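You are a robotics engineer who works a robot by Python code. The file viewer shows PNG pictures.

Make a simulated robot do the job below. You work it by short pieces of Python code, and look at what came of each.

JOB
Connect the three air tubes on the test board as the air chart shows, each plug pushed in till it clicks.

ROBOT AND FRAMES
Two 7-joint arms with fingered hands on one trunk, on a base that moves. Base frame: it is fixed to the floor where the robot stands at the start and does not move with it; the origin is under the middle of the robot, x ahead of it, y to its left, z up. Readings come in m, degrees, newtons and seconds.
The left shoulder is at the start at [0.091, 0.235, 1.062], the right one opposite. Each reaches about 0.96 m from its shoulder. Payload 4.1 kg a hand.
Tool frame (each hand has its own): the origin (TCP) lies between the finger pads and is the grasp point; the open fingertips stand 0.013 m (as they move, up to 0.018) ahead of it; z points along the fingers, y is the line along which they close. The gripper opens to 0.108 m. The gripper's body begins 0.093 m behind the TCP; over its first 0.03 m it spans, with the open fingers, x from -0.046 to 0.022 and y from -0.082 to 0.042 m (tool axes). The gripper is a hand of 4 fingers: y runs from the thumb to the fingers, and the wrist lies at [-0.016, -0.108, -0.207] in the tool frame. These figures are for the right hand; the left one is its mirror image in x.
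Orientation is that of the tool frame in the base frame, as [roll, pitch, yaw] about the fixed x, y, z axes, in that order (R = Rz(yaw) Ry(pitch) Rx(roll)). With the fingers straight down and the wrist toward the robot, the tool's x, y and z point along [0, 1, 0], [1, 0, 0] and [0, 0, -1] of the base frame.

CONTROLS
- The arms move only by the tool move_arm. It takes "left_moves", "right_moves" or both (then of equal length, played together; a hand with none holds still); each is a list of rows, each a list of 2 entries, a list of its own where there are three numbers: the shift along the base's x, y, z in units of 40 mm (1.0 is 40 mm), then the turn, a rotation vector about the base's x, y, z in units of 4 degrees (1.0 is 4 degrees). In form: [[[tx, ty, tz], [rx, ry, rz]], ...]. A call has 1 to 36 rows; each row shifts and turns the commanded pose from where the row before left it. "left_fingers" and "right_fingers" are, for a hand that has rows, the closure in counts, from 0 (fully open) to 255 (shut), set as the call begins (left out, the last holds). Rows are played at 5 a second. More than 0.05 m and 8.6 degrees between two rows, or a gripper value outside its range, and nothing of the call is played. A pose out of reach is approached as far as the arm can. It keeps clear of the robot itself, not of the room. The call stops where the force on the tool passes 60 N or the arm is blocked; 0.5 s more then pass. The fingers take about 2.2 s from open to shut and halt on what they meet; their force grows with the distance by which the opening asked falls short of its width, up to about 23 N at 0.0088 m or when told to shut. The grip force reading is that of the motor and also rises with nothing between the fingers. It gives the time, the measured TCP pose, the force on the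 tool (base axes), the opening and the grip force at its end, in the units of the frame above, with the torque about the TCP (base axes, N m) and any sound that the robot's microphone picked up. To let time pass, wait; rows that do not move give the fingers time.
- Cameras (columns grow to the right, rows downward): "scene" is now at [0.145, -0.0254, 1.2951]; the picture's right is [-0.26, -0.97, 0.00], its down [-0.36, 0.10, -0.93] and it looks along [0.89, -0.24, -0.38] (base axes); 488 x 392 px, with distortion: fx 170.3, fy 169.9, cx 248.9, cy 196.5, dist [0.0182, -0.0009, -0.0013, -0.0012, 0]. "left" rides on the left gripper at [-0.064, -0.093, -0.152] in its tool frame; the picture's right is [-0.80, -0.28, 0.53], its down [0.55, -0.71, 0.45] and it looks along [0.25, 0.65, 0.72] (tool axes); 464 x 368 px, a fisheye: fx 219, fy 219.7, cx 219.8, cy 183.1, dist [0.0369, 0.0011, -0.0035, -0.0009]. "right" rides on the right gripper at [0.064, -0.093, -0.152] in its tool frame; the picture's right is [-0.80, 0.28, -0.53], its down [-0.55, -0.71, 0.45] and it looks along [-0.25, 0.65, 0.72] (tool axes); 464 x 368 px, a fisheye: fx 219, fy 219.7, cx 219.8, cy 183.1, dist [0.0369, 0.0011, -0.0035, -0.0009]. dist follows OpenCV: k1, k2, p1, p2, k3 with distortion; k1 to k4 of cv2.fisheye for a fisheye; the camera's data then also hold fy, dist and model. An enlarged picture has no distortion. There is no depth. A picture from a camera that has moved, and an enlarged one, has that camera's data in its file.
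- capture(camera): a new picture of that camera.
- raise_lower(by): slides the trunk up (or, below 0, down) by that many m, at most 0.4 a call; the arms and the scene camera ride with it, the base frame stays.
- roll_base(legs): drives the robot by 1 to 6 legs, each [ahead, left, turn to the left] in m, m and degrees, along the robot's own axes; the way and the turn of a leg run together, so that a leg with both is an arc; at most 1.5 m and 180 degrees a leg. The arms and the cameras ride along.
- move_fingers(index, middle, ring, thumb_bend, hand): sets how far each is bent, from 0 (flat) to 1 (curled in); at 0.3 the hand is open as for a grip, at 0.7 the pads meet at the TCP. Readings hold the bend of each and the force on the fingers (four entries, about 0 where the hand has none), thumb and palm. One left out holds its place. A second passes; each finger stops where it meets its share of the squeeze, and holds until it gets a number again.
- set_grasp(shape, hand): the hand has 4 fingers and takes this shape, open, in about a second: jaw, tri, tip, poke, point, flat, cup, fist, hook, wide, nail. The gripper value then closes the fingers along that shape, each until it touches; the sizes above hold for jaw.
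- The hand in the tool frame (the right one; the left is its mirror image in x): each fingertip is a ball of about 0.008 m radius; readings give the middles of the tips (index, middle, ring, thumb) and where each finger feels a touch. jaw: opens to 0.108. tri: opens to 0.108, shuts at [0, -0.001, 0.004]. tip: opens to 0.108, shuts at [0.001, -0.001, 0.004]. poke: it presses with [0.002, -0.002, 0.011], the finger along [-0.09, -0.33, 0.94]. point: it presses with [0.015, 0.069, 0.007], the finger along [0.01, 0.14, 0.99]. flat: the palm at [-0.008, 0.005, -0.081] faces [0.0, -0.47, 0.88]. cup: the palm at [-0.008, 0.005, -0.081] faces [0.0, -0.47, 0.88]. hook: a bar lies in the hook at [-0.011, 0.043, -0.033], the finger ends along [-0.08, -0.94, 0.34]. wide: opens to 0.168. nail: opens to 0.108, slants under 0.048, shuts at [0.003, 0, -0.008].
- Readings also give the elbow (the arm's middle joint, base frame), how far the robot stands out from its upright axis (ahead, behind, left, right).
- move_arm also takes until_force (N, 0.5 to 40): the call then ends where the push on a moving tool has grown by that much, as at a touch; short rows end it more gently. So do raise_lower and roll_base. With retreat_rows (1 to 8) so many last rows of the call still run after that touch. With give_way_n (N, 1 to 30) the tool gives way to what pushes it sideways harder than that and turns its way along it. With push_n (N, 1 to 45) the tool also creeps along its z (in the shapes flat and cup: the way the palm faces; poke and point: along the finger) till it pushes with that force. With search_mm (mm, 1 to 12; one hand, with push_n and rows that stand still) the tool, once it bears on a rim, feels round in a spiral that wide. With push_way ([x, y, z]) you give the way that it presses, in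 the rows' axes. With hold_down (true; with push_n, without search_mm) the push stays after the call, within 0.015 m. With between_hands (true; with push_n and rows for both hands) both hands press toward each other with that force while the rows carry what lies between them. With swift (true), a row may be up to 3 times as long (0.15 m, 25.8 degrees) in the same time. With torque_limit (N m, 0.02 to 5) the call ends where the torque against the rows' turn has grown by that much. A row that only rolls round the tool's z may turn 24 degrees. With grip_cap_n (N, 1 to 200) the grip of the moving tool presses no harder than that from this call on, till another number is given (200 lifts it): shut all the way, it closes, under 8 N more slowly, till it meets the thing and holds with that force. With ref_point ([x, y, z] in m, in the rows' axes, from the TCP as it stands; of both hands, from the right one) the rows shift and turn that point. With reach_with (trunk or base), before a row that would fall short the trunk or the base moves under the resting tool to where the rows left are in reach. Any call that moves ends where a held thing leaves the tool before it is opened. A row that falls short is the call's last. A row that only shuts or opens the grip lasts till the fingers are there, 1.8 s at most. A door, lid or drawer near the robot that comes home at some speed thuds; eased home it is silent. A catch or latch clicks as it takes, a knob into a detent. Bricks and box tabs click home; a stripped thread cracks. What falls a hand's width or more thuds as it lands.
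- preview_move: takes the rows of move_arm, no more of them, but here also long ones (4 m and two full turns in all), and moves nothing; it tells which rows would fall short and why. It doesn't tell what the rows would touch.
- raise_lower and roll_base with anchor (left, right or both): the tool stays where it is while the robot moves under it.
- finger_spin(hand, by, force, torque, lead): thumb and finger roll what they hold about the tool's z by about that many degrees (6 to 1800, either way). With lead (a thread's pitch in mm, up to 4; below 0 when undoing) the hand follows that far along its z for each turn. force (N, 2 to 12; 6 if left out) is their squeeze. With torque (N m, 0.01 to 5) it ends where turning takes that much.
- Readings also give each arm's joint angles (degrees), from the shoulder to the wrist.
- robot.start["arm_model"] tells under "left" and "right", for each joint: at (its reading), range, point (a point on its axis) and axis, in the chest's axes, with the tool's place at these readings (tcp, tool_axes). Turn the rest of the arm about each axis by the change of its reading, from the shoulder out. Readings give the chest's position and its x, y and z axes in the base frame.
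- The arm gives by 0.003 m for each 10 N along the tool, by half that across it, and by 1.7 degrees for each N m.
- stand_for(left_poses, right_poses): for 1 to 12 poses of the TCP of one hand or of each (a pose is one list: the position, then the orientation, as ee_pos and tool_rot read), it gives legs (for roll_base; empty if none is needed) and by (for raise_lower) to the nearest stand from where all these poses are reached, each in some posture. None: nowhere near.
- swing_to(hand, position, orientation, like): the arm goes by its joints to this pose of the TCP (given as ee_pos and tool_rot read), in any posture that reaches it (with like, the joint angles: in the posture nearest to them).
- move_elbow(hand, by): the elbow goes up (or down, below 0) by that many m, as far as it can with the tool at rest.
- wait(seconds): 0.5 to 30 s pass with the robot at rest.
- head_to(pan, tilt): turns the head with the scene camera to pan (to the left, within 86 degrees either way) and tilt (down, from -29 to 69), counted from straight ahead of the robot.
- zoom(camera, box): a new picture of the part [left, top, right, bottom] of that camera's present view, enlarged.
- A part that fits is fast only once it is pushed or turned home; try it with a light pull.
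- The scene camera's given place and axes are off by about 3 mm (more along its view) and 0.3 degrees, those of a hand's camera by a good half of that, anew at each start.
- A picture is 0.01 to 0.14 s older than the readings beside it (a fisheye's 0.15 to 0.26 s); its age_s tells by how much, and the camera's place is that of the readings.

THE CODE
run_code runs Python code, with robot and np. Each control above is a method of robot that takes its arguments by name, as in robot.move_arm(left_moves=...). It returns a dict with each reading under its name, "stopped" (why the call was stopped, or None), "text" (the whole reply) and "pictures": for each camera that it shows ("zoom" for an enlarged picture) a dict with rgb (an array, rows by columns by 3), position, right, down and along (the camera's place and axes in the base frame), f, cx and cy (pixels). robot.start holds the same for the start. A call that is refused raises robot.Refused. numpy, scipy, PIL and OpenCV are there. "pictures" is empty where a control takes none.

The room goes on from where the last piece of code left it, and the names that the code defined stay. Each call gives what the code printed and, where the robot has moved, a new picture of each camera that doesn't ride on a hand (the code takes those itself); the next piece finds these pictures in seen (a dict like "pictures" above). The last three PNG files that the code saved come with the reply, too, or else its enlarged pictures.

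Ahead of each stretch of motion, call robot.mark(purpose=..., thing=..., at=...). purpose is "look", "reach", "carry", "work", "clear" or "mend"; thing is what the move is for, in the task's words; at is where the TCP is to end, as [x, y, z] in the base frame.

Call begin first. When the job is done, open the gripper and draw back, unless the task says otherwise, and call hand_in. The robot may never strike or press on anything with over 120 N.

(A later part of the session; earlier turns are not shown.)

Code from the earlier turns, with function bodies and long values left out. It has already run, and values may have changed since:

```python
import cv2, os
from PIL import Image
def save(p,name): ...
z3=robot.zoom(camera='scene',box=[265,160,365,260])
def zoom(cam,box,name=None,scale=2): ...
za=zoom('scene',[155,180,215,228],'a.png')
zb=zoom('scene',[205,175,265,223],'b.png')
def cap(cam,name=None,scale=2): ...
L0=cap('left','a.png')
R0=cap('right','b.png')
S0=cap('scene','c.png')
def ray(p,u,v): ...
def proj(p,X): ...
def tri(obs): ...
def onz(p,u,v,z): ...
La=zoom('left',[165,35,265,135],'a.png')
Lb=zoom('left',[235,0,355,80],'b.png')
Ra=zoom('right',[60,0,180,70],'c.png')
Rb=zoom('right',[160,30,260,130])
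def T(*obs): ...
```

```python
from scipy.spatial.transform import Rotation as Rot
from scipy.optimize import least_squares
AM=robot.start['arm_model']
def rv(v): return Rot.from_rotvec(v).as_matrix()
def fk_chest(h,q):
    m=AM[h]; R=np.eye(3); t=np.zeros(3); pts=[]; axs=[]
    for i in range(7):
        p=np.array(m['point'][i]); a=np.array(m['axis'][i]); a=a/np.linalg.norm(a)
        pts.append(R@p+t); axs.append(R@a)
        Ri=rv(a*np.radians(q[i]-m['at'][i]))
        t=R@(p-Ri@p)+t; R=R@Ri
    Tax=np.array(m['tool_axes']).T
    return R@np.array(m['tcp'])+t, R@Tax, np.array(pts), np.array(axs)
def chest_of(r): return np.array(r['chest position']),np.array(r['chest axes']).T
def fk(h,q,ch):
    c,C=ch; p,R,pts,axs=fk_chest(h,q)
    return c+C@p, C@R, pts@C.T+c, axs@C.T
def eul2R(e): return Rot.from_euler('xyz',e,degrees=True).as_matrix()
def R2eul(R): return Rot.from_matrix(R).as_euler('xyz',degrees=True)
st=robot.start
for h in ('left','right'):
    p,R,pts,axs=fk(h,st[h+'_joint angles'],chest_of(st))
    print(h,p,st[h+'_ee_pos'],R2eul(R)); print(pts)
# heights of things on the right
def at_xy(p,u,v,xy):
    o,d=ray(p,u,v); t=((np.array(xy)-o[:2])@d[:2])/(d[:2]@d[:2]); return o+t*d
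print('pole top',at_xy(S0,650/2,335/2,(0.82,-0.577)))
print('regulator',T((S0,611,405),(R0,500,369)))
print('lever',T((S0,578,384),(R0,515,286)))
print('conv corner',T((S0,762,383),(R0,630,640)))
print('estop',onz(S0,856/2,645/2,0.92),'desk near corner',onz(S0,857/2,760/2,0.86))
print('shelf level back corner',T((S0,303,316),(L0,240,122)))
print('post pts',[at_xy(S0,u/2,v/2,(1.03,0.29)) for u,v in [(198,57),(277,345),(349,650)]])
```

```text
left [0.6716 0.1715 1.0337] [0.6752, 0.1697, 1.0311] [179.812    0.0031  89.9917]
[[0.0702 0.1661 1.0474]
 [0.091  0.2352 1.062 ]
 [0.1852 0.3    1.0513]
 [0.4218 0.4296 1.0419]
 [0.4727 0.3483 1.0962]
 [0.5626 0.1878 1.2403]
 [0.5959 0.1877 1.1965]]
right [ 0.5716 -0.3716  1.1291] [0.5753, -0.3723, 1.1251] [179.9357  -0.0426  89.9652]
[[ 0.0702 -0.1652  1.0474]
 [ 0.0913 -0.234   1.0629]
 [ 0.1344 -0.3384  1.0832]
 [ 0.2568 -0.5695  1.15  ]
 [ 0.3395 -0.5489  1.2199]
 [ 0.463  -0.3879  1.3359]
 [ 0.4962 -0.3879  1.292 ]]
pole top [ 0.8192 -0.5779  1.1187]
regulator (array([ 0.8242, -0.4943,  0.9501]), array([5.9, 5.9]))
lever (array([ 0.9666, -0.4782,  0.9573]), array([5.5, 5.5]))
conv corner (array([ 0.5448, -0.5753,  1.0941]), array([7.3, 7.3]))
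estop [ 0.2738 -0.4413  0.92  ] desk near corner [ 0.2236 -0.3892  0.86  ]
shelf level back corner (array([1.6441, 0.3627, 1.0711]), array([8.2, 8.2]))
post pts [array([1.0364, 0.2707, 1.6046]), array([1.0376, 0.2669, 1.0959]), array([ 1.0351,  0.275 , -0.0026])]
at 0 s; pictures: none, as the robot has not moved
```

```python
def Rz(d): return rv([0,0,np.radians(d)])
def Rx(d): return rv([np.radians(d),0,0])
def Ry(d): return rv([0,np.radians(d),0])
RDOWN=np.array([[0,1,0],[1,0,0],[0,0,-1.]]).T
TH=6.0
def Rpick(h,tilt=40,yaw=TH):
    s=1 if h=='left' else -1
    return Rz(yaw)@Rx(s*tilt)@RDOWN
def Rins(h,psi,tilt=40,yaw=TH):
    s=1 if h=='left' else -1
    return Rz(yaw+s*psi)@Rx(s*(tilt-90))@RDOWN
def ik(h,P,R,ch,q0,elbow_target=None,w=0.02):
    rg=np.array(AM[h]['range'])
    def f(q):
        p,Rr,pts,_=fk(h,q,ch)
        e=[(p-P)*10,Rot.from_matrix(Rr@R.T).as_rotvec()*3]
        if elbow_target is not None: e.append((pts[3]-elbow_target)*w*10)
        e.append((q-q0)*1e-4)
        return np.concatenate(e)
    r=least_squares(f,np.clip(q0,rg[:,0]+2.1,rg[:,1]-2.1),bounds=(rg[:,0]+2,rg[:,1]-2))
    p,Rr,pts,axs=fk(h,r.x,ch)
    return r.x,np.linalg.norm(p-P),np.degrees(np.linalg.norm(Rot.from_matrix(Rr@R.T).as_rotvec())),pts,axs
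def stand(x,y,hd,dz): return np.array([x,y,1.047+dz])+Rz(hd)@np.array([0.0046,0,0]),Rz(hd)
PORT=dict(OUT=[1.347,0.176,0.932],A=[1.362,0.076,0.916],P=[1.366,0.034,0.916],B=[1.370,-0.007,0.916],REAR=[1.381,-0.104,0.914],NOSE=[1.40,-0.273,0.913])
PORT={k:np.array(v) for k,v in PORT.items()}
up=np.array([0,0,1.])
keys={'left':[('pickBlue',[1.186,0.192,0.859],Rpick('left')),('OUT',PORT['OUT']+.015*up,Rins('left',55)),('pickOr',[1.233,0.147,0.859],Rpick('left')),('A',PORT['A']+.015*up,Rins('left',55)),('pickBlk',[1.066,0.18,0.859],Rpick('left')),('B',PORT['B']+.015*up,Rins('left',80))],
'right':[('pickBlue',[1.208,-0.295,0.859],Rpick('right')),('P',PORT['P']+.015*up,Rins('right',20)),('pickOr',[1.287,-0.337,0.859],Rpick('right')),('REAR',PORT['REAR']+.015*up,Rins('right',30)),('pickBlk',[1.104,-0.306,0.859],Rpick('right')),('NOSE',PORT['NOSE']+.015*up,Rins('right',45))]}
for S in [(0.55,-0.11,6,0.15),(0.58,-0.11,6,0.28)]:
    ch=stand(*S); print(S)
    for h in keys:
        q=np.array(st[h+'_joint angles']); s=1 if h=='left' else -1
        for n,P,R in keys[h]:
            et=ch[0]+ch[1]@np.array([0.25,s*0.33,-0.35])
            q,e1,e2,pts,axs=ik(h,np.array(P),R,ch,q,et)
            print(h,n,np.round(q),round(e1,3),round(e2,1),'elb',np.round(pts[3],2),'wr',np.round(pts[5],2))
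```

```text
(0.55, -0.11, 6, 0.15)
left pickBlue [ 32.  14. -34.  94. -22. -99.  18.] 0.0 0.0 elb [0.82 0.21 0.89] wr [1.09 0.06 1.03]
left OUT [ 36.  14. -17.  88.  -9. -68. 101.] 0.0 0.0 elb [0.85 0.22 0.92] wr [1.15 0.16 1.07]
left pickOr [ 39.   9. -36.  81. -21. -97.  22.] 0.0 0.0 elb [0.86 0.18 0.92] wr [1.14 0.02 1.03]
left A [ 41.  10. -29.  81. -14. -69. 114.] 0.0 0.0 elb [0.87 0.18 0.93] wr [1.16 0.06 1.05]
left pickBlk [  21.   19.  -42.  115.  -26. -112.   20.] 0.0 0.0 elb [0.76 0.25 0.86] wr [0.97 0.05 1.03]
left B [ 55.  -2. -41.  57. -22. -89. 145.] 0.0 0.0 elb [0.92 0.09 0.99] wr [ 1.19 -0.1   1.05]
right pickBlue [  55.   44.  -59.  102. -162.  103. -138.] 0.0 0.0 elb [ 0.98 -0.5   1.07] wr [ 1.09 -0.19  1.03]
right P [  48.    5.   -7.   65. -158.   51. -124.] 0.0 0.0 elb [ 0.96 -0.29  0.96] wr [ 1.22 -0.1   1.05]
right pickOr [  56.   45.  -55.   88. -162.   90. -146.] 0.0 0.0 elb [ 0.98 -0.5   1.08] wr [ 1.17 -0.23  1.03]
right REAR [  40.   11.    1.   77. -160.   56. -124.] 0.0 0.0 elb [ 0.93 -0.35  0.93] wr [ 1.21 -0.21  1.05]
right pickBlk [  56.   49.  -67.  121. -158.  113. -124.] 0.0 0.1 elb [ 0.97 -0.53  1.09] wr [ 0.98 -0.2   1.03]
right NOSE [  34.   20.    7.   81. -162.   58. -117.] 0.0 0.0 elb [ 0.91 -0.42  0.93] wr [ 1.21 -0.34  1.05]
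(0.58, -0.11, 6, 0.28)
left pickBlue [ 25.  18. -45.  86. -22. -88.  34.] 0.0 0.0 elb [0.81 0.24 1.  ] wr [1.09 0.06 1.03]
left OUT [ 26.  15. -24.  81. -16. -53. 112.] 0.0 0.0 elb [0.82 0.23 1.01] wr [1.15 0.16 1.07]
left pickOr [ 32.  12. -46.  74. -21. -87.  36.] 0.0 0.0 elb [0.85 0.19 1.02] wr [1.14 0.02 1.03]
left A [ 32.  12. -37.  73. -22. -57. 128.] 0.0 0.0 elb [0.86 0.2  1.02] wr [1.16 0.06 1.05]
left pickBlk [  16.   26.  -56.  106.  -24. -101.   41.] 0.0 0.0 elb [0.74 0.29 0.99] wr [0.97 0.05 1.03]
left B [ 47.  -1. -52.  50. -22. -81. 159.] 0.0 0.0 elb [0.92 0.09 1.08] wr [ 1.19 -0.1   1.05]
right pickBlue [  58.   40.  -81.   94. -162.   92. -119.] 0.0 0.0 elb [ 1.02 -0.47  1.19] wr [ 1.09 -0.19  1.03]
right P [  40.    6.  -16.   58. -156.   34. -124.] 0.0 0.0 elb [ 0.95 -0.31  1.06] wr [ 1.22 -0.1   1.05]
right pickOr [  57.   41.  -76.   80. -162.   80. -128.] 0.0 0.0 elb [ 1.02 -0.48  1.19] wr [ 1.17 -0.23  1.03]
right REAR [  31.   12.   -8.   70. -158.   39. -122.] 0.0 0.0 elb [ 0.92 -0.37  1.03] wr [ 1.21 -0.21  1.05]
right pickBlk [  57.   42.  -90.  111. -162.  104. -106.] 0.0 0.0 elb [ 1.01 -0.49  1.19] wr [ 0.98 -0.2   1.03]
right NOSE [  25.   17.    5.   75. -162.   42. -120.] 0.0 0.0 elb [ 0.89 -0.42  1.01] wr [ 1.21 -0.34  1.05]
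at 0 s; pictures: none, as the robot has not moved
```

```python
for S in [(0.58,-0.11,6,0.28),(0.55,-0.11,6,0.25)]:
  ch=stand(*S); print(S)
  h='right'; s=-1
  for lab,q0,off in [('out',st['right_joint angles'],[0.25,-0.55,0.0]),('flip',[25,18,-45,86,20,-88,30],[0.25,-0.33,-0.35])]:
    q=np.array(q0,float)
    for n,P,R in keys[h]:
        et=ch[0]+ch[1]@np.array(off)
        q,e1,e2,pts,axs=ik(h,np.array(P),R,ch,q,et)
        print(lab,n,np.round(q),round(e1,3),round(e2,1),'elb',np.round(pts[3],2),'wr',np.round(pts[5],2))
```

```text
(0.58, -0.11, 6, 0.28)
out pickBlue [  58.   40.  -81.   94. -162.   92. -119.] 0.0 0.0 elb [ 1.02 -0.47  1.19] wr [ 1.09 -0.19  1.03]
out P [  63.   23.  -72.   58. -154.   25.  -62.] 0.0 0.0 elb [ 1.05 -0.36  1.19] wr [ 1.22 -0.1   1.05]
out pickOr [  58.   41.  -78.   80. -161.   80. -127.] 0.0 0.0 elb [ 1.02 -0.48  1.2 ] wr [ 1.17 -0.23  1.03]
out REAR [  59.   37.  -71.   72. -162.   31.  -50.] 0.0 0.0 elb [ 1.03 -0.45  1.2 ] wr [ 1.21 -0.21  1.05]
out pickBlk [  57.   42.  -90.  111. -162.  104. -106.] 0.0 0.0 elb [ 1.01 -0.49  1.19] wr [ 0.98 -0.2   1.03]
out NOSE [  40.   45.  -44.   75. -162.   36.  -66.] 0.0 0.2 elb [ 0.95 -0.54  1.14] wr [ 1.21 -0.34  1.05]
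flip pickBlue [ 21.  20. -44.  92. -24. -90.  33.] 0.0 0.0 elb [ 0.85 -0.42  0.99] wr [ 1.09 -0.19  1.03]
flip P [ 40.   7. -41.  64.   5. -35.  95.] 0.0 0.0 elb [ 0.95 -0.3   1.05] wr [ 1.22 -0.1   1.05]
flip pickOr [ 25.  17. -33.  78. -24. -78.  26.] 0.0 0.0 elb [ 0.88 -0.4   1.  ] wr [ 1.17 -0.23  1.03]
flip REAR [ 31.  13. -30.  75.   3. -40.  92.] 0.0 0.0 elb [ 0.91 -0.37  1.02] wr [ 1.21 -0.21  1.05]
flip pickBlk [  14.   28.  -56.  109.  -25. -100.   42.] 0.0 0.0 elb [ 0.81 -0.48  0.99] wr [ 0.98 -0.2   1.03]
flip NOSE [ 25.  16. -14.  79.  -0. -43.  89.] 0.0 0.0 elb [ 0.88 -0.4   1.01] wr [ 1.21 -0.34  1.05]
(0.55, -0.11, 6, 0.25)
out pickBlue [  58.   41.  -76.   92. -161.   92. -124.] 0.0 0.0 elb [ 0.99 -0.48  1.17] wr [ 1.09 -0.19  1.03]
out P [  66.   22.  -70.   51. -142.   22.  -75.] 0.0 0.0 elb [ 1.02 -0.34  1.17] wr [ 1.22 -0.1   1.05]
out pickOr [  60.   41.  -75.   77. -159.   78. -131.] 0.0 0.0 elb [ 1.   -0.47  1.18] wr [ 1.17 -0.23  1.03]
out REAR [  63.   37.  -71.   66. -153.   28.  -57.] 0.0 0.0 elb [ 1.01 -0.44  1.19] wr [ 1.21 -0.21  1.05]
out pickBlk [  56.   45.  -82.  110. -162.  103. -114.] 0.0 0.0 elb [ 0.98 -0.5   1.17] wr [ 0.98 -0.2   1.03]
out NOSE [  59.   50.  -72.   72. -159.   32.  -43.] 0.0 0.0 elb [ 0.98 -0.52  1.21] wr [ 1.21 -0.34  1.05]
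flip pickBlue [ 24.  17. -39.  90. -23. -90.  28.] 0.0 0.0 elb [ 0.84 -0.4   0.97] wr [ 1.09 -0.19  1.03]
flip P [ 45.   6. -37.  61.  10. -36.  90.] 0.0 0.0 elb [ 0.94 -0.29  1.04] wr [ 1.22 -0.1   1.05]
flip pickOr [ 29.  15. -29.  76. -23. -78.  22.] 0.0 0.0 elb [ 0.87 -0.38  0.99] wr [ 1.17 -0.23  1.03]
flip REAR [ 36.  12. -27.  72.   7. -41.  87.] 0.0 0.0 elb [ 0.91 -0.35  1.01] wr [ 1.21 -0.21  1.05]
flip pickBlk [  15.   25.  -49.  108.  -25. -100.   33.] 0.0 0.0 elb [ 0.78 -0.46  0.96] wr [ 0.98 -0.2   1.03]
flip NOSE [ 30.  16. -12.  75.   2. -44.  86.] 0.0 0.0 elb [ 0.88 -0.39  0.99] wr [ 1.21 -0.34  1.05]
at 0 s; pictures: none, as the robot has not moved
```

```python
ch=stand(0.55,-0.10,0,0.25)
h='right'
keys['right'].insert(0,('ready',[1.13,-0.30,1.0],Rpick('right')))
keys['left'].insert(0,('ready',[1.11,0.14,1.0],Rpick('left')))
for off in ([0.3,-0.55,0.15],[0.3,-0.5,0.4]):
    q=np.array(st['right_joint angles'],float)
    for n,P,R in keys[h]:
        q,e1,e2,pts,axs=ik(h,np.array(P),R,ch,q,ch[0]+np.array(off))
        print(n,np.round(q),round(e1,3),round(e2,1),'elb',np.round(pts[3],2),'wr',np.round(pts[5],2))
    print()
h='left'
for off in ([0.25,0.33,-0.35],[0.25,0.25,-0.4]):
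    q=np.array(st['left_joint angles'],float)
    for n,P,R in keys[h]:
        q,e1,e2,pts,axs=ik(h,np.array(P),R,ch,q,ch[0]+np.array(off))
        print(n,np.round(q),round(e1,3),round(e2,1),'elb',np.round(pts[3],2),'wr',np.round(pts[5],2))
    print()
```

```text
ready [  84.   45.  -92.  112. -139.   99. -111.] 0.0 0.0 elb [ 0.99 -0.49  1.33] wr [ 1.01 -0.19  1.17]
pickBlue [  74.   33.  -97.   85. -149.   83. -114.] 0.0 0.0 elb [ 1.   -0.44  1.23] wr [ 1.09 -0.19  1.03]
P [  77.   14.  -91.   40. -127.   12.  -71.] 0.0 0.0 elb [ 1.01 -0.31  1.21] wr [ 1.22 -0.1   1.05]
pickOr [  74.   33.  -97.   68. -146.   69. -123.] 0.0 0.0 elb [ 1.   -0.43  1.24] wr [ 1.17 -0.23  1.03]
REAR [  76.   29.  -92.   58. -153.   21.  -40.] 0.0 0.0 elb [ 1.01 -0.41  1.24] wr [ 1.21 -0.21  1.05]
pickBlk [  72.   37. -100.  105. -152.   95. -103.] 0.0 0.0 elb [ 0.99 -0.46  1.23] wr [ 0.98 -0.2   1.03]
NOSE [  75.   41.  -96.   65. -160.   27.  -25.] 0.0 0.0 elb [ 0.99 -0.48  1.26] wr [ 1.21 -0.34  1.05]

ready [ 105.   36. -120.  109. -126.   81.  -93.] 0.0 0.0 elb [ 1.   -0.4   1.43] wr [ 1.01 -0.19  1.17]
pickBlue [  89.   25. -122.   82. -134.   70.  -98.] 0.0 0.0 elb [ 1.02 -0.36  1.3 ] wr [ 1.09 -0.19  1.03]
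P [  87.    9. -114.   43. -146.   10.  -25.] 0.0 0.0 elb [ 1.02 -0.27  1.26] wr [ 1.22 -0.1   1.05]
pickOr [  87.   26. -123.   66. -130.   58. -110.] 0.0 0.0 elb [ 1.02 -0.37  1.29] wr [ 1.17 -0.23  1.03]
REAR [  84.   25. -109.   60. -162.   21.  -13.] 0.0 0.0 elb [ 1.02 -0.37  1.28] wr [ 1.21 -0.21  1.05]
pickBlk [  89.   27. -122.  102. -138.   83.  -85.] 0.0 0.0 elb [ 1.02 -0.38  1.31] wr [ 0.98 -0.2   1.03]
NOSE [  79.   39. -105.   65. -162.   27.  -15.] 0.0 0.1 elb [ 1.   -0.47  1.28] wr [ 1.21 -0.34  1.05]

ready [  71.   49.  -95.  126.   35. -113.   87.] 0.0 0.0 elb [0.96 0.33 1.26] wr [1.02 0.01 1.17]
pickBlue [ 24.  18. -36.  88. -23. -91.  29.] 0.0 0.0 elb [0.81 0.23 0.97] wr [1.09 0.06 1.03]
OUT [ 26.  15. -15.  83. -15. -57. 107.] 0.0 0.0 elb [0.83 0.22 0.98] wr [1.15 0.16 1.07]
pickOr [ 31.  13. -38.  76. -23. -89.  32.] 0.0 0.0 elb [0.85 0.19 0.99] wr [1.14 0.02 1.03]
A [ 32.  13. -29.  76. -21. -59. 123.] 0.0 0.0 elb [0.86 0.19 0.99] wr [1.16 0.06 1.05]
pickBlk [  13.   25.  -46.  109.  -26. -103.   35.] 0.0 0.0 elb [0.74 0.28 0.96] wr [0.97 0.05 1.03]
B [ 47.   2. -44.  53. -24. -83. 155.] 0.0 0.0 elb [0.92 0.09 1.05] wr [ 1.19 -0.1   1.05]

ready [  71.   49.  -95.  126.   35. -113.   87.] 0.0 0.0 elb [0.96 0.33 1.26] wr [1.02 0.01 1.17]
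pickBlue [ 20.   6. -21.  86. -36. -84.  17.] 0.0 0.0 elb [0.78 0.16 0.95] wr [1.09 0.06 1.03]
OUT [ 27.   4.  -1.  82. -20. -54.  92.] 0.0 0.0 elb [0.83 0.15 0.97] wr [1.15 0.16 1.07]
pickOr [ 28.   3. -23.  73. -36. -83.  22.] 0.0 0.0 elb [0.83 0.13 0.97] wr [1.14 0.02 1.03]
A [ 30.   3. -14.  74. -28. -55. 110.] 0.0 0.0 elb [0.84 0.13 0.98] wr [1.16 0.06 1.05]
pickBlk [  6.  11. -31. 106. -39. -93.  19.] 0.0 0.0 elb [0.69 0.2  0.92] wr [0.97 0.05 1.03]
B [ 45.  -4. -31.  50. -37. -78. 149.] 0.0 0.0 elb [0.9  0.06 1.04] wr [ 1.19 -0.1   1.05]
at 0 s; pictures: none, as the robot has not moved
```

```python
DZ=0.26; DR=np.array([0.55,-0.10,0])
ch=stand(0.55,-0.10,0,DZ); ch0=stand(0,0,0,DZ)
ready={'left':(np.array([1.16,0.135,0.96]),Rpick('left')),'right':(np.array([1.18,-0.27,0.96]),Rpick('right'))}
like={}
for h,q0,off in [('left',[24,12,-30,88,-28,-88,25],[0.25,0.27,-0.38]),('right',[50,40,-70,92,10,-92,50],[0.35,-0.42,-0.15])]:
    q=np.array(q0,float)
    for n,P,R in [('ready',)+ready[h]]+keys[h][1:]:
        q,e1,e2,pts,axs=ik(h,np.array(P),R,ch,q,ch[0]+np.array(off))
        if n=='ready': like[h]=q.copy()
        print(h,n,np.round(q),round(e1,3),round(e2,1),'elb',np.round(pts[3],2),'wr',np.round(pts[5],2))
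    qs=np.array(st[h+'_joint angles'])
    for t in np.linspace(0,1,9):
        p,R,pts,_=fk(h,qs+(like[h]-qs)*t,ch0); print('   ',np.round(p,2),np.round(pts[3],2),np.round(pts[5],2))
```

```text
left ready [  25.    7.  -29.   98.  -34. -102.   14.] 0.0 0.0 elb [0.81 0.16 0.97] wr [1.06 0.   1.13]
left pickBlue [ 20.   8. -23.  85. -35. -84.  19.] 0.0 0.0 elb [0.78 0.17 0.96] wr [1.09 0.06 1.03]
left OUT [ 26.   6.  -4.  81. -19. -53.  96.] 0.0 0.0 elb [0.82 0.16 0.98] wr [1.15 0.16 1.07]
left pickOr [ 28.   6. -27.  73. -33. -83.  25.] 0.0 0.0 elb [0.83 0.15 0.98] wr [1.14 0.02 1.03]
left A [ 30.   6. -18.  73. -27. -55. 114.] 0.0 0.0 elb [0.84 0.15 0.99] wr [1.16 0.06 1.05]
left pickBlk [  7.  16. -36. 105. -35. -95.  25.] 0.0 0.0 elb [0.7  0.22 0.94] wr [0.97 0.05 1.03]
left B [ 45.  -2. -35.  49. -33. -79. 152.] 0.0 0.0 elb [0.91 0.07 1.05] wr [ 1.19 -0.1   1.05]
    [0.67 0.17 1.3 ] [0.42 0.43 1.3 ] [0.56 0.19 1.5 ]
    [0.69 0.17 1.25] [0.42 0.41 1.25] [0.58 0.18 1.46]
    [0.71 0.18 1.21] [0.42 0.39 1.2 ] [0.58 0.17 1.41]
    [0.72 0.19 1.16] [0.41 0.38 1.16] [0.59 0.17 1.36]
    [0.71 0.2  1.12] [0.39 0.35 1.11] [0.58 0.16 1.31]
    [0.7  0.21 1.07] [0.37 0.33 1.07] [0.57 0.15 1.26]
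    [0.68 0.22 1.03] [0.33 0.31 1.03] [0.56 0.13 1.21]
    [0.65 0.23 0.99] [0.3  0.28 1.  ] [0.54 0.12 1.17]
    [0.61 0.24 0.96] [0.26 0.26 0.97] [0.51 0.1  1.13]
right ready [  54.   35.  -78.  107.   13. -106.   59.] 0.0 0.0 elb [ 0.95 -0.48  1.14] wr [ 1.06 -0.16  1.13]
right pickBlue [ 54.  34. -88.  92.  12. -91.  67.] 0.0 0.0 elb [ 0.94 -0.48  1.13] wr [ 1.09 -0.19  1.03]
right P [ 62.  12. -82.  51.   9. -20. 137.] 0.0 0.0 elb [ 0.98 -0.32  1.14] wr [ 1.22 -0.1   1.05]
right pickOr [ 56.  33. -85.  77.  13. -78.  60.] 0.0 0.0 elb [ 0.95 -0.47  1.14] wr [ 1.17 -0.23  1.03]
right REAR [ 57.  27. -78.  63.   3. -27. 143.] 0.0 0.0 elb [ 0.96 -0.43  1.13] wr [ 1.21 -0.21  1.05]
right pickBlk [  53.   40.  -98.  111.   10. -102.   78.] 0.0 0.0 elb [ 0.93 -0.51  1.14] wr [ 0.98 -0.2   1.03]
right NOSE [ 52.  39. -75.  68.   0. -31. 150.] 0.0 0.0 elb [ 0.93 -0.51  1.14] wr [ 1.21 -0.34  1.05]
    [ 0.57 -0.37  1.39] [ 0.26 -0.57  1.41] [ 0.46 -0.39  1.6 ]
    [ 0.61 -0.22  1.39] [ 0.29 -0.56  1.38] [ 0.5  -0.35  1.55]
    [ 0.63 -0.12  1.42] [ 0.32 -0.54  1.35] [ 0.53 -0.31  1.49]
    [ 0.66 -0.08  1.46] [ 0.35 -0.52  1.32] [ 0.55 -0.28  1.43]
    [ 0.73 -0.09  1.45] [ 0.37 -0.5   1.29] [ 0.56 -0.24  1.37]
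    [ 0.78 -0.12  1.36] [ 0.38 -0.47  1.25] [ 0.57 -0.2   1.31]
    [ 0.79 -0.15  1.22] [ 0.39 -0.44  1.21] [ 0.56 -0.15  1.25]
    [ 0.73 -0.16  1.07] [ 0.4  -0.41  1.18] [ 0.54 -0.11  1.19]
    [ 0.63 -0.17  0.96] [ 0.4  -0.38  1.14] [ 0.51 -0.06  1.13]
at 0 s; pictures: none, as the robot has not moved
```

```python
def show(r,hs=('left','right')):
    print('t',r['t'],'stopped',r['stopped'],'base',r['robot x, y, heading'],'chest',r['chest position'])
    for h in hs:
        print(h,r[h+'_ee_pos'],r[h+'_tool_rot'],'F',r[h+'_wrist_force'],'w',r[h+'_gripper_width'],'g',r[h+'_grip_force'],'\n   q',r[h+'_joint angles'],'elb',r[h+'_elbow'],'ff',r[h+'_finger forces'])
robot.mark(purpose='reach',thing='blue tube',at=[1.186,0.192,0.86])
r=robot.raise_lower(by=0.26,anchor='both'); print(r['text'])
```

```text
t: 4.6
left_ee_pos: [0.6745, 0.1697, 1.0302]
left_tool_rot: [-179.9, -0.1, 90.0]
left_wrist_force: [0.6, 0.5, 0.1]
left_ft_torque: [-0.02, 0.0, 0.0]
left_gripper_width: 0.1077
left_grip_force: 0.1
left_shape: jaw
left_bend: [0.3, 0.3, 0.3, 0.3]
left_finger forces: [0.1, 0.0, 0.1, 0.0, 0.0, 0.0]
left_fingertips: [[-0.0095, 0.0612, 0.0038], [0.01, 0.0621, 0.0048], [0.0278, 0.0617, 0.0004], [0.0066, -0.0618, 0.0015]]
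left_joint angles: [48.7, 44.7, -50.4, 112.7, 33.4, -85.7, 65.2]
left_elbow: [0.366, 0.4469, 1.152]
right_ee_pos: [0.5755, -0.3724, 1.1247]
right_tool_rot: [-179.9, -0.1, 90.2]
right_wrist_force: [0.1, -0.6, 0.6]
right_ft_torque: [-0.04, 0.0, -0.02]
right_gripper_width: 0.1076
right_grip_force: 0.0
right_shape: jaw
right_bend: [0.3, 0.3, 0.3, 0.3]
right_finger forces: [0.1, 0.0, 0.0, 0.0, 0.0, 0.0]
right_fingertips: [[0.0085, 0.0608, 0.004], [-0.0095, 0.0619, 0.0043], [-0.0274, 0.0623, 0.0007], [-0.0067, -0.0612, 0.0015]]
right_joint angles: [44.9, 87.2, -36.9, 110.5, -107.9, 64.2, -140.9]
right_elbow: [0.2075, -0.6023, 1.3344]
trunk travel left (down, up): [-0.814, 0.126]
robot x, y, heading: [-0.0001, -0.0, 0.2]
stands out: [0.757, 0.289, 0.525, 0.673]
chest position: [0.0049, -0.0009, 1.3061]
chest axes: [[1.0, 0.0, -0.0039], [0.0, 1.0, 0.0009], [0.0039, -0.0009, 1.0]]
head pan, tilt: [-15.1, 21.9]
at 5 s; pictures: scene
```

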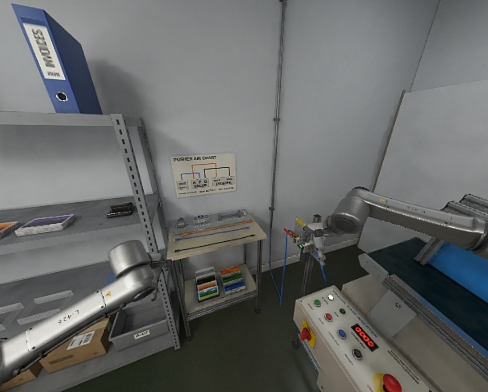

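```python
ch0=chest_of(r)
ready={'left':(np.array([1.15,0.15,0.97])-DR,Rpick('left')),'right':(np.array([1.17,-0.32,0.97])-DR,Rpick('right'))}
for h,off in [('left',[0.25,0.27,-0.38]),('right',[0.35,-0.42,-0.13])]:
    q,e1,e2,pts,axs=ik(h,ready[h][0],ready[h][1],ch0,like[h],ch0[0]+np.array(off))
    like[h]=q; print(h,np.round(q),e1,e2,pts[3],pts[5])
    qs=np.array(r[h+'_joint angles']); a=np.array(r[h+'_ee_pos']); b=ready[h][0]
    for t in np.linspace(0,1,9):
        p,R,pts,_=fk(h,qs+(like[h]-qs)*t,ch0)
        u=np.clip((p-a)@(b-a)/((b-a)@(b-a)),0,1)
        print('   ',np.round(p,2),np.round(pts[3],2),np.round(pts[5],2),round(np.linalg.norm(p-a-u*(b-a)),2))
```

```text
left [  24.    7.  -27.  102.  -35. -103.   11.] 8.03762291871321e-06 0.0011384022212386057 [0.2547 0.2592 0.967 ] [0.5049 0.1187 1.1389]
    [0.67 0.17 1.03] [0.36 0.45 1.15] [0.56 0.19 1.24] 0.0
    [0.68 0.17 1.03] [0.36 0.43 1.12] [0.56 0.17 1.23] 0.01
    [0.69 0.17 1.03] [0.35 0.41 1.09] [0.55 0.16 1.22] 0.01
    [0.69 0.18 1.02] [0.34 0.39 1.07] [0.55 0.15 1.21] 0.02
    [0.68 0.19 1.01] [0.33 0.36 1.04] [0.54 0.15 1.19] 0.02
    [0.67 0.2  1.  ] [0.31 0.34 1.02] [0.53 0.14 1.18] 0.02
    [0.65 0.22 0.99] [0.29 0.31 1.  ] [0.52 0.13 1.17] 0.02
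    [0.63 0.24 0.98] [0.28 0.29 0.98] [0.51 0.13 1.15] 0.01
    [0.6  0.25 0.97] [0.25 0.26 0.97] [0.5  0.12 1.14] 0.0
right [  54.   43.  -78.  113.   14. -104.   60.] 3.2976133070413425e-06 0.00047101704085680476 [ 0.3832 -0.4293  1.1621] [ 0.4997 -0.1113  1.1389]
    [ 0.57 -0.37  1.13] [ 0.21 -0.6   1.33] [ 0.46 -0.39  1.34] 0.01
    [ 0.58 -0.22  1.16] [ 0.24 -0.59  1.31] [ 0.47 -0.36  1.31] 0.13
    [ 0.6  -0.13  1.23] [ 0.26 -0.58  1.28] [ 0.48 -0.33  1.29] 0.25
    [ 0.64 -0.12  1.3 ] [ 0.29 -0.56  1.26] [ 0.49 -0.3   1.27] 0.31
    [ 0.69 -0.15  1.31] [ 0.31 -0.54  1.23] [ 0.5  -0.27  1.25] 0.31
    [ 0.73 -0.19  1.25] [ 0.33 -0.52  1.21] [ 0.5  -0.23  1.23] 0.27
    [ 0.74 -0.21  1.15] [ 0.35 -0.49  1.19] [ 0.51 -0.19  1.2 ] 0.19
    [ 0.69 -0.22  1.04] [ 0.37 -0.46  1.18] [ 0.51 -0.15  1.17] 0.1
    [ 0.62 -0.22  0.97] [ 0.38 -0.43  1.16] [ 0.5  -0.11  1.14] 0.0
at 5 s; pictures: none, as the robot has not moved
```

```python
robot.mark(purpose='reach',thing='blue tube, left plug',at=list(map(float,ready['left'][0])))
r=robot.swing_to(hand='left',position=list(map(float,ready['left'][0])),orientation=list(map(float,R2eul(ready['left'][1]))),like=list(map(float,like['left']))); show(r)
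robot.mark(purpose='reach',thing='blue tube, right plug',at=list(map(float,ready['right'][0])))
try:
    r=robot.swing_to(hand='right',position=list(map(float,ready['right'][0])),orientation=list(map(float,R2eul(ready['right'][1]))),like=list(map(float,like['right']))); show(r)
except robot.Refused as e: print('refused',e)
```

```text
t 7.2 stopped None base [-0.0001, -0.0, 0.2] chest [0.0043, -0.0013, 1.3057]
left [0.5992, 0.2488, 0.9704] [179.9, -40.1, 95.8] F [-0.1, -0.3, -0.3] w 0.1077 g 0.1 
   q [24.9, 12.3, -31.8, 103.8, -29.4, -106.5, 16.2] elb [0.2643, 0.2898, 0.9776] ff [0.0, 0.0, 0.0, 0.0, 0.0, 0.1]
right [0.5754, -0.3725, 1.1252] [-180.0, -0.1, 90.1] F [0.3, -0.5, -0.4] w 0.1076 g 0.1 
   q [45.0, 87.1, -36.9, 110.5, -108.0, 64.4, -140.8] elb [0.2071, -0.6014, 1.3308] ff [0.0, 0.0, 0.0, 0.1, 0.0, 0.0]
t 11.6 stopped None base [-0.0001, -0.0, 0.2] chest [0.0049, -0.0006, 1.3057]
left [0.5992, 0.2493, 0.9705] [179.8, -39.9, 95.8] F [0.8, 0.1, 0.2] w 0.1077 g 0.0 
   q [25.0, 12.3, -31.8, 103.9, -29.4, -106.6, 16.1] elb [0.2622, 0.2903, 0.9733] ff [0.0, 0.0, 0.0, 0.0, 0.0, 0.0]
right [0.6204, -0.2197, 0.9683] [-180.0, 40.0, 96.0] F [-0.9, -0.3, 1.1] w 0.1076 g 0.1 
   q [51.9, 42.1, -75.3, 113.5, 11.9, -105.4, 57.5] elb [0.3727, -0.4293, 1.1461] ff [0.1, 0.0, 0.0, 0.0, 0.0, 0.1]
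at 12 s; pictures: scene
```

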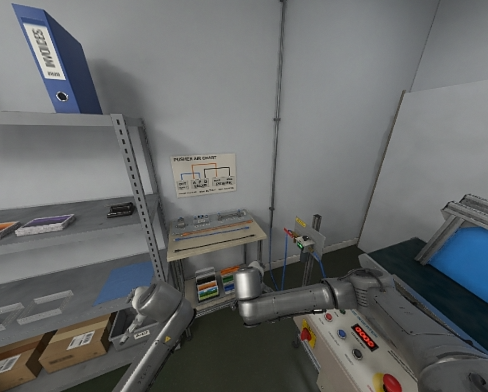

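```python
S1=cap('scene')
p1=zoom('scene',[275,200,345,270],'a.png')
Image.fromarray(cv2.resize(z3['pictures']['zoom']['rgb'],None,fx=2,fy=2,interpolation=cv2.INTER_CUBIC)).save('b.png')
R1=cap('right','c.png')
L1=cap('left')
```

```text
at 12 s; pictures: a.png, b.png, c.png
```

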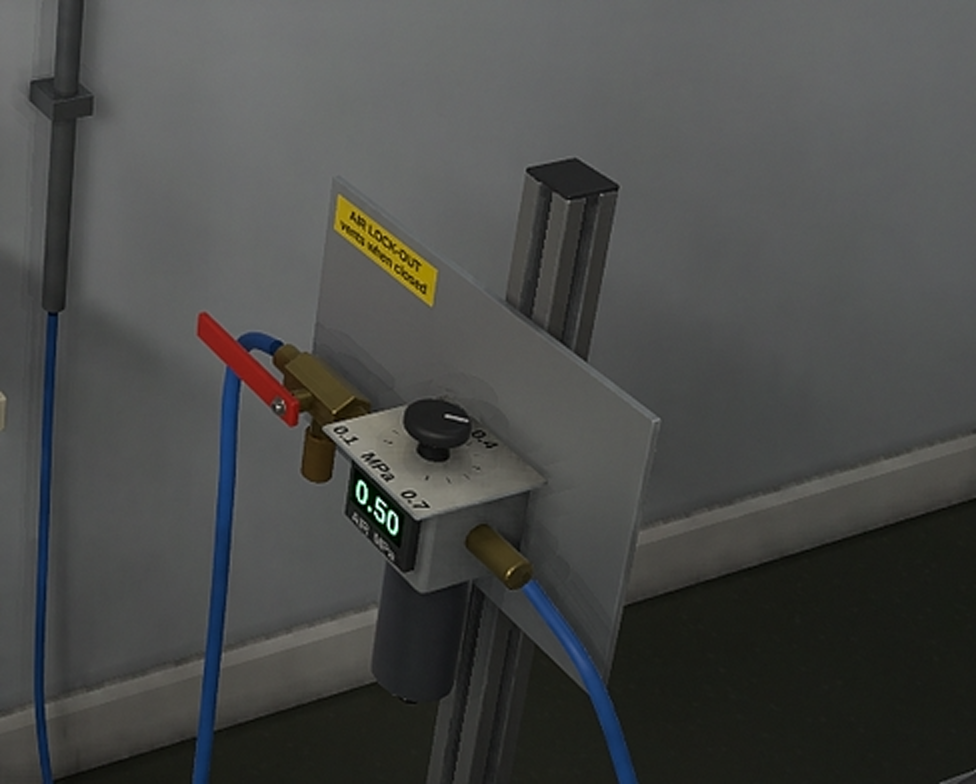

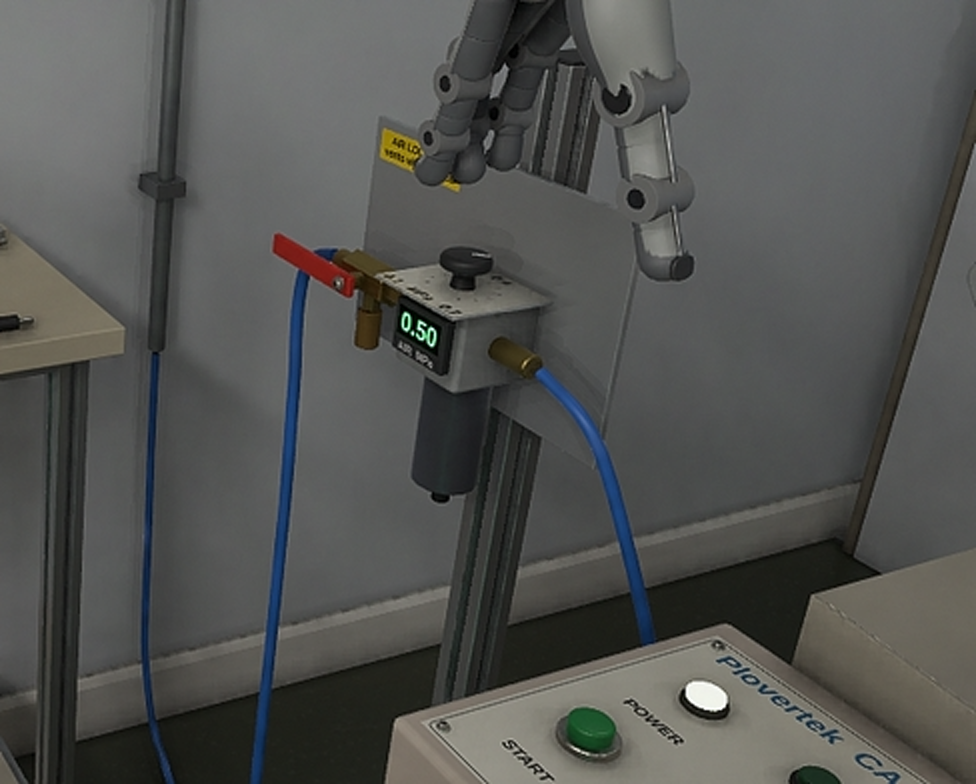

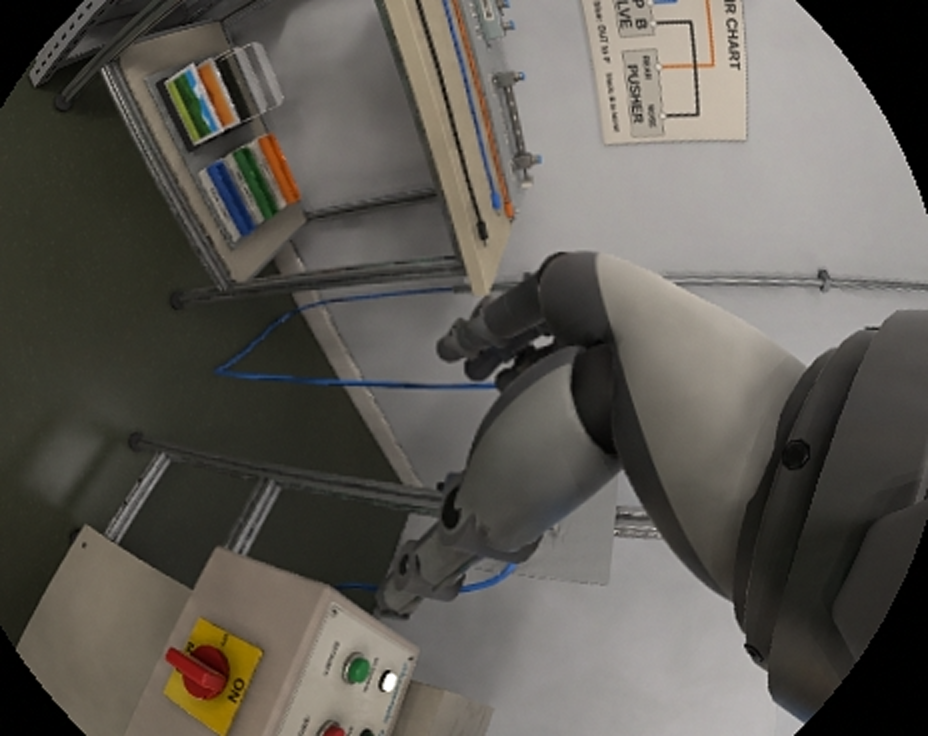

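```python
Z3=z3['pictures']['zoom']
print('plate far top',T((Z3,380,118),(p1,336,177)))
print('plate near bottom',T((Z3,596,468),(p1,608,700)))
print('plate near top',T((p1,659,420),(R1,609,584)))
print('knob',T((Z3,466,256),(p1,437,416)))
print('lever tip',T((Z3,275,243),(p1,201,322)))
print('pole top',T((Z3,570,55),(p1,573,178)))
print('desk corner',T((Z3,395,718),(R1,328,588)))
print('switch',T((S0,624,573),(R0,207,598),(R1,175,657)))
print('post',T((S0,187,56),(S1,234,229)))
```

```text
plate far top (array([ 0.9699, -0.5512,  1.0457]), array([0.3, 0.3]))
plate near bottom (array([ 0.7299, -0.5766,  0.8871]), array([1.3, 1.3]))
plate near top (array([ 0.7284, -0.5732,  1.0483]), array([0.6, 0.6]))
knob (array([ 0.815 , -0.5241,  0.9992]), array([0.2, 0.2]))
lever tip (array([ 0.9934, -0.4893,  0.9474]), array([0.2, 0.2]))
pole top (array([ 0.8168, -0.5786,  1.122 ]), array([1.1, 1.1]))
desk corner (array([ 0.5932, -0.358 ,  0.8561]), array([1.2, 1.2]))
switch (array([ 0.4938, -0.3382,  0.7872]), array([7.8, 3.5, 8. ]))
post (array([1.0149, 0.281 , 1.5971]), array([1.3, 1.3]))
at 12 s; pictures: none, as the robot has not moved
```

```python
print('estop',T((S0,856,641),(S1,777,762)))
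print('reset',T((S0,759,594),(S1,714,707)))
def seg_d(a,b,p):
    u=np.clip((p-a)@(b-a)/((b-a)@(b-a)),0,1); return np.linalg.norm(p-a-u*(b-a))
ch0=chest_of(r); q=np.array(r['right_joint angles']); P=np.array(r['right_ee_pos']); R=eul2R(r['right_tool_rot'])
p,Rr,pts,_=fk('right',q,ch0); Sh,W,E=pts[1],pts[5],pts[3]; ax=(W-Sh)/np.linalg.norm(W-Sh)
es=T((S0,856,641),(S1,777,762))[0]
obs=dict(estop=es,pole=np.array([0.817,-0.56,1.122]),knob=np.array([0.815,-0.51,1.0]),lever=np.array([0.99,-0.485,0.955]),plate=np.array([0.97,-0.55,1.046]),corner=np.array([0.593,-0.358,0.856]),start=np.array([0.555,-0.4335,0.87]),regbox=np.array([0.82,-0.485,0.97]))
for a in range(-70,41,10):
    Ee=Sh+rv(ax*np.radians(-a))@(E-Sh)
    d={k:min(min(seg_d(Sh+t*DR,Ee+t*DR,v),seg_d(Ee+t*DR,W+t*DR,v)) for t in np.linspace(0,1,23)) for k,v in obs.items()}
    print(a,np.round(Ee,3),{k:round(v,2) for k,v in d.items()})
```

```text
estop (array([ 0.2849, -0.4595,  0.9073]), array([3.5, 3.5]))
reset (array([ 0.3706, -0.4503,  0.8686]), array([0.7, 0.7]))
-70 [ 0.231 -0.218  0.958] {'estop': np.float64(0.23), 'pole': np.float64(0.25), 'knob': np.float64(0.2), 'lever': np.float64(0.24), 'plate': np.float64(0.29), 'corner': np.float64(0.13), 'start': np.float64(0.18), 'regbox': np.float64(0.17)}
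-60 [ 0.248 -0.262  0.966] {'estop': np.float64(0.2), 'pole': np.float64(0.22), 'knob': np.float64(0.15), 'lever': np.float64(0.21), 'plate': np.float64(0.25), 'corner': np.float64(0.11), 'start': np.float64(0.15), 'regbox': np.float64(0.12)}
-50 [ 0.268 -0.304  0.981] {'estop': np.float64(0.17), 'pole': np.float64(0.19), 'knob': np.float64(0.11), 'lever': np.float64(0.18), 'plate': np.float64(0.22), 'corner': np.float64(0.13), 'start': np.float64(0.14), 'regbox': np.float64(0.08)}
-40 [ 0.288 -0.341  1.004] {'estop': np.float64(0.15), 'pole': np.float64(0.15), 'knob': np.float64(0.07), 'lever': np.float64(0.16), 'plate': np.float64(0.17), 'corner': np.float64(0.15), 'start': np.float64(0.14), 'regbox': np.float64(0.06)}
-30 [ 0.31  -0.373  1.033] {'estop': np.float64(0.15), 'pole': np.float64(0.12), 'knob': np.float64(0.06), 'lever': np.float64(0.15), 'plate': np.float64(0.13), 'corner': np.float64(0.19), 'start': np.float64(0.16), 'regbox': np.float64(0.07)}
-20 [ 0.333 -0.399  1.067] {'estop': np.float64(0.18), 'pole': np.float64(0.09), 'knob': np.float64(0.07), 'lever': np.float64(0.15), 'plate': np.float64(0.1), 'corner': np.float64(0.23), 'start': np.float64(0.2), 'regbox': np.float64(0.1)}
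-10 [ 0.355 -0.417  1.105] {'estop': np.float64(0.21), 'pole': np.float64(0.06), 'knob': np.float64(0.11), 'lever': np.float64(0.17), 'plate': np.float64(0.09), 'corner': np.float64(0.26), 'start': np.float64(0.24), 'regbox': np.float64(0.14)}
0 [ 0.376 -0.428  1.147] {'estop': np.float64(0.26), 'pole': np.float64(0.06), 'knob': np.float64(0.15), 'lever': np.float64(0.2), 'plate': np.float64(0.11), 'corner': np.float64(0.29), 'start': np.float64(0.28), 'regbox': np.float64(0.18)}
10 [ 0.396 -0.431  1.192] {'estop': np.float64(0.31), 'pole': np.float64(0.09), 'knob': np.float64(0.19), 'lever': np.float64(0.23), 'plate': np.float64(0.15), 'corner': np.float64(0.32), 'start': np.float64(0.31), 'regbox': np.float64(0.22)}
20 [ 0.413 -0.425  1.236] {'estop': np.float64(0.35), 'pole': np.float64(0.13), 'knob': np.float64(0.23), 'lever': np.float64(0.26), 'plate': np.float64(0.19), 'corner': np.float64(0.34), 'start': np.float64(0.35), 'regbox': np.float64(0.25)}
30 [ 0.428 -0.412  1.28 ] {'estop': np.float64(0.39), 'pole': np.float64(0.18), 'knob': np.float64(0.27), 'lever': np.float64(0.28), 'plate': np.float64(0.23), 'corner': np.float64(0.35), 'start': np.float64(0.37), 'regbox': np.float64(0.28)}
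40 [ 0.439 -0.391  1.322] {'estop': np.float64(0.43), 'pole': np.float64(0.22), 'knob': np.float64(0.3), 'lever': np.float64(0.31), 'plate': np.float64(0.27), 'corner': np.float64(0.36), 'start': np.float64(0.39), 'regbox': np.float64(0.31)}
at 12 s; pictures: none, as the robot has not moved
```

```python
robot.mark(purpose='reach',thing='blue tube, right plug',at=list(map(float,ready['right'][0])))
r=robot.move_elbow(hand='right',by=0.12); show(r)
robot.mark(purpose='reach',thing='blue tube',at=[1.186,0.192,0.86])
r=robot.set_grasp(shape='tip',hand='left')
r=robot.set_grasp(shape='tip',hand='right'); print(r['text'])
R1=cap('right','a.png'); L1=cap('left','b.png')
```

```text
t 12.9 stopped None base [-0.0001, -0.0, 0.2] chest [0.0054, 0.0007, 1.307]
left [0.6007, 0.2499, 0.9695] [179.8, -39.9, 95.8] F [-0.3, 0.8, 0.3] w 0.1077 g 0.1 
   q [24.8, 12.3, -31.9, 103.8, -29.5, -106.5, 16.2] elb [0.2643, 0.2913, 0.9767] ff [0.0, 0.0, 0.0, 0.0, 0.0, 0.0]
right [0.6205, -0.2193, 0.9687] [180.0, 39.9, 95.7] F [-0.5, -0.4, 1.0] w 0.1076 g 0.1 
   q [74.5, 46.2, -103.1, 116.6, 27.5, -96.5, 80.4] elb [0.4283, -0.416, 1.275] ff [0.0, 0.0, 0.0, 0.1, 0.0, 0.1]
t: 14.7
left_ee_pos: [0.6007, 0.2499, 0.9695]
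left_tool_rot: [179.8, -39.9, 95.8]
left_wrist_force: [-0.4, 0.2, 0.4]
left_ft_torque: [0.01, 0.01, 0.03]
left_gripper_width: 0.104
left_grip_force: 0.0
left_shape: tip
left_bend: [0.31, 0.93, 0.95, 0.31]
left_finger forces: [0.0, 0.0, 0.0, 0.1, 0.0, 0.0]
left_fingertips: [[-0.0001, 0.0597, 0.0041], [0.0105, -0.0039, -0.0509], [0.0268, -0.0079, -0.0588], [0.0066, -0.0618, 0.0015]]
left_joint angles: [24.8, 12.3, -31.9, 103.8, -29.5, -106.5, 16.2]
left_elbow: [0.2643, 0.2913, 0.9767]
right_ee_pos: [0.6205, -0.2192, 0.9687]
right_tool_rot: [-179.9, 39.9, 95.9]
right_wrist_force: [-0.3, 0.3, 0.0]
right_ft_torque: [-0.03, 0.02, -0.01]
right_gripper_width: 0.1038
right_grip_force: 0.1
right_shape: tip
right_bend: [0.32, 0.92, 0.92, 0.31]
right_finger forces: [0.0, 0.1, 0.0, 0.1, 0.0, 0.0]
right_fingertips: [[0.001, 0.0573, 0.0049], [-0.0099, -0.0046, -0.049], [-0.0272, -0.0069, -0.0548], [-0.0067, -0.0612, 0.0015]]
right_joint angles: [74.4, 46.2, -103.0, 116.5, 27.5, -96.5, 80.4]
right_elbow: [0.4249, -0.4163, 1.2731]
trunk travel left (down, up): [-0.814, 0.126]
robot x, y, heading: [-0.0001, -0.0, 0.2]
stands out: [0.688, 0.289, 0.362, 0.496]
chest position: [0.0054, 0.0007, 1.307]
chest axes: [[1.0, 0.0, -0.0041], [0.0, 1.0, 0.0004], [0.0041, -0.0004, 1.0]]
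head pan, tilt: [-15.1, 21.9]
at 15 s; pictures: scene, a.png, b.png
```

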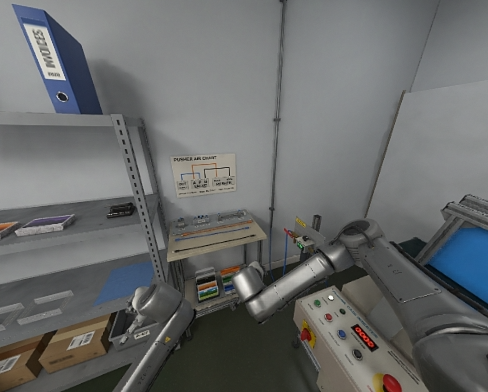

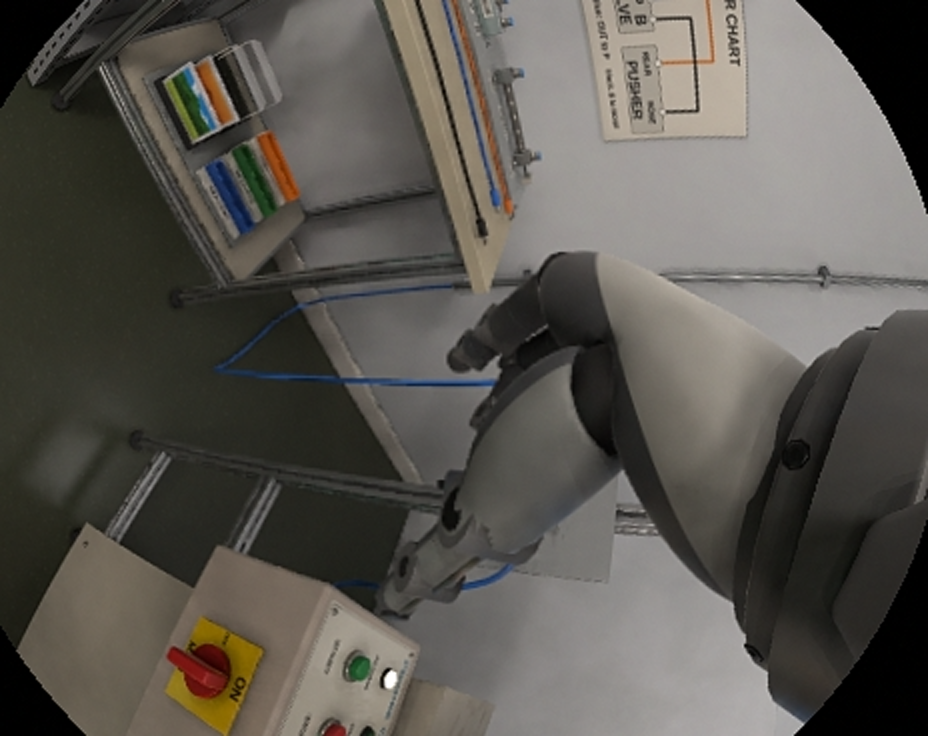

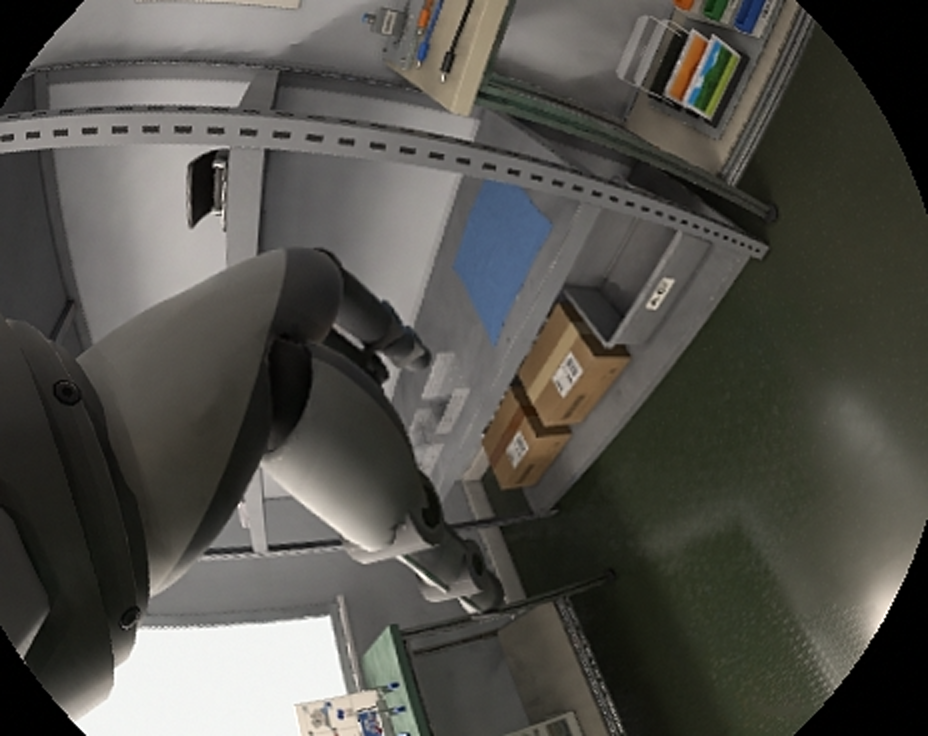

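```python
robot.mark(purpose='reach',thing='blue tube',at=[1.15,0.15,0.97])
r=robot.roll_base(legs=[[0.55,-0.10,0]]); show(r); print(r['stands out'])
robot.mark(purpose='look',thing='test board',at=list(r['left_ee_pos']))
r=robot.head_to(pan=3,tilt=44)
S2=cap('scene','c.png'); R2=cap('right','a.png'); L2=cap('left','b.png')
```

```text
t 19.1 stopped None base [0.5596, -0.1025, 0.0] chest [0.565, -0.1003, 1.3066]
left [1.158, 0.1509, 0.9696] [179.9, -39.9, 95.8] F [0.1, -0.7, 0.2] w 0.104 g 0.0 
   q [24.9, 12.3, -31.9, 103.8, -29.4, -106.5, 16.2] elb [0.8205, 0.189, 0.976] ff [0.0, 0.1, 0.0, 0.0, 0.0, 0.0]
right [1.1816, -0.3197, 0.9692] [-179.9, 39.9, 96.0] F [-0.4, -0.2, -0.4] w 0.1037 g 0.1 
   q [74.4, 46.2, -103.0, 116.5, 27.6, -96.5, 80.3] elb [0.9849, -0.5153, 1.2725] ff [0.0, 0.0, 0.0, 0.0, 0.0, 0.1]
[0.689, 0.289, 0.361, 0.496]
at 20 s; pictures: scene, c.png, a.png, b.png
```

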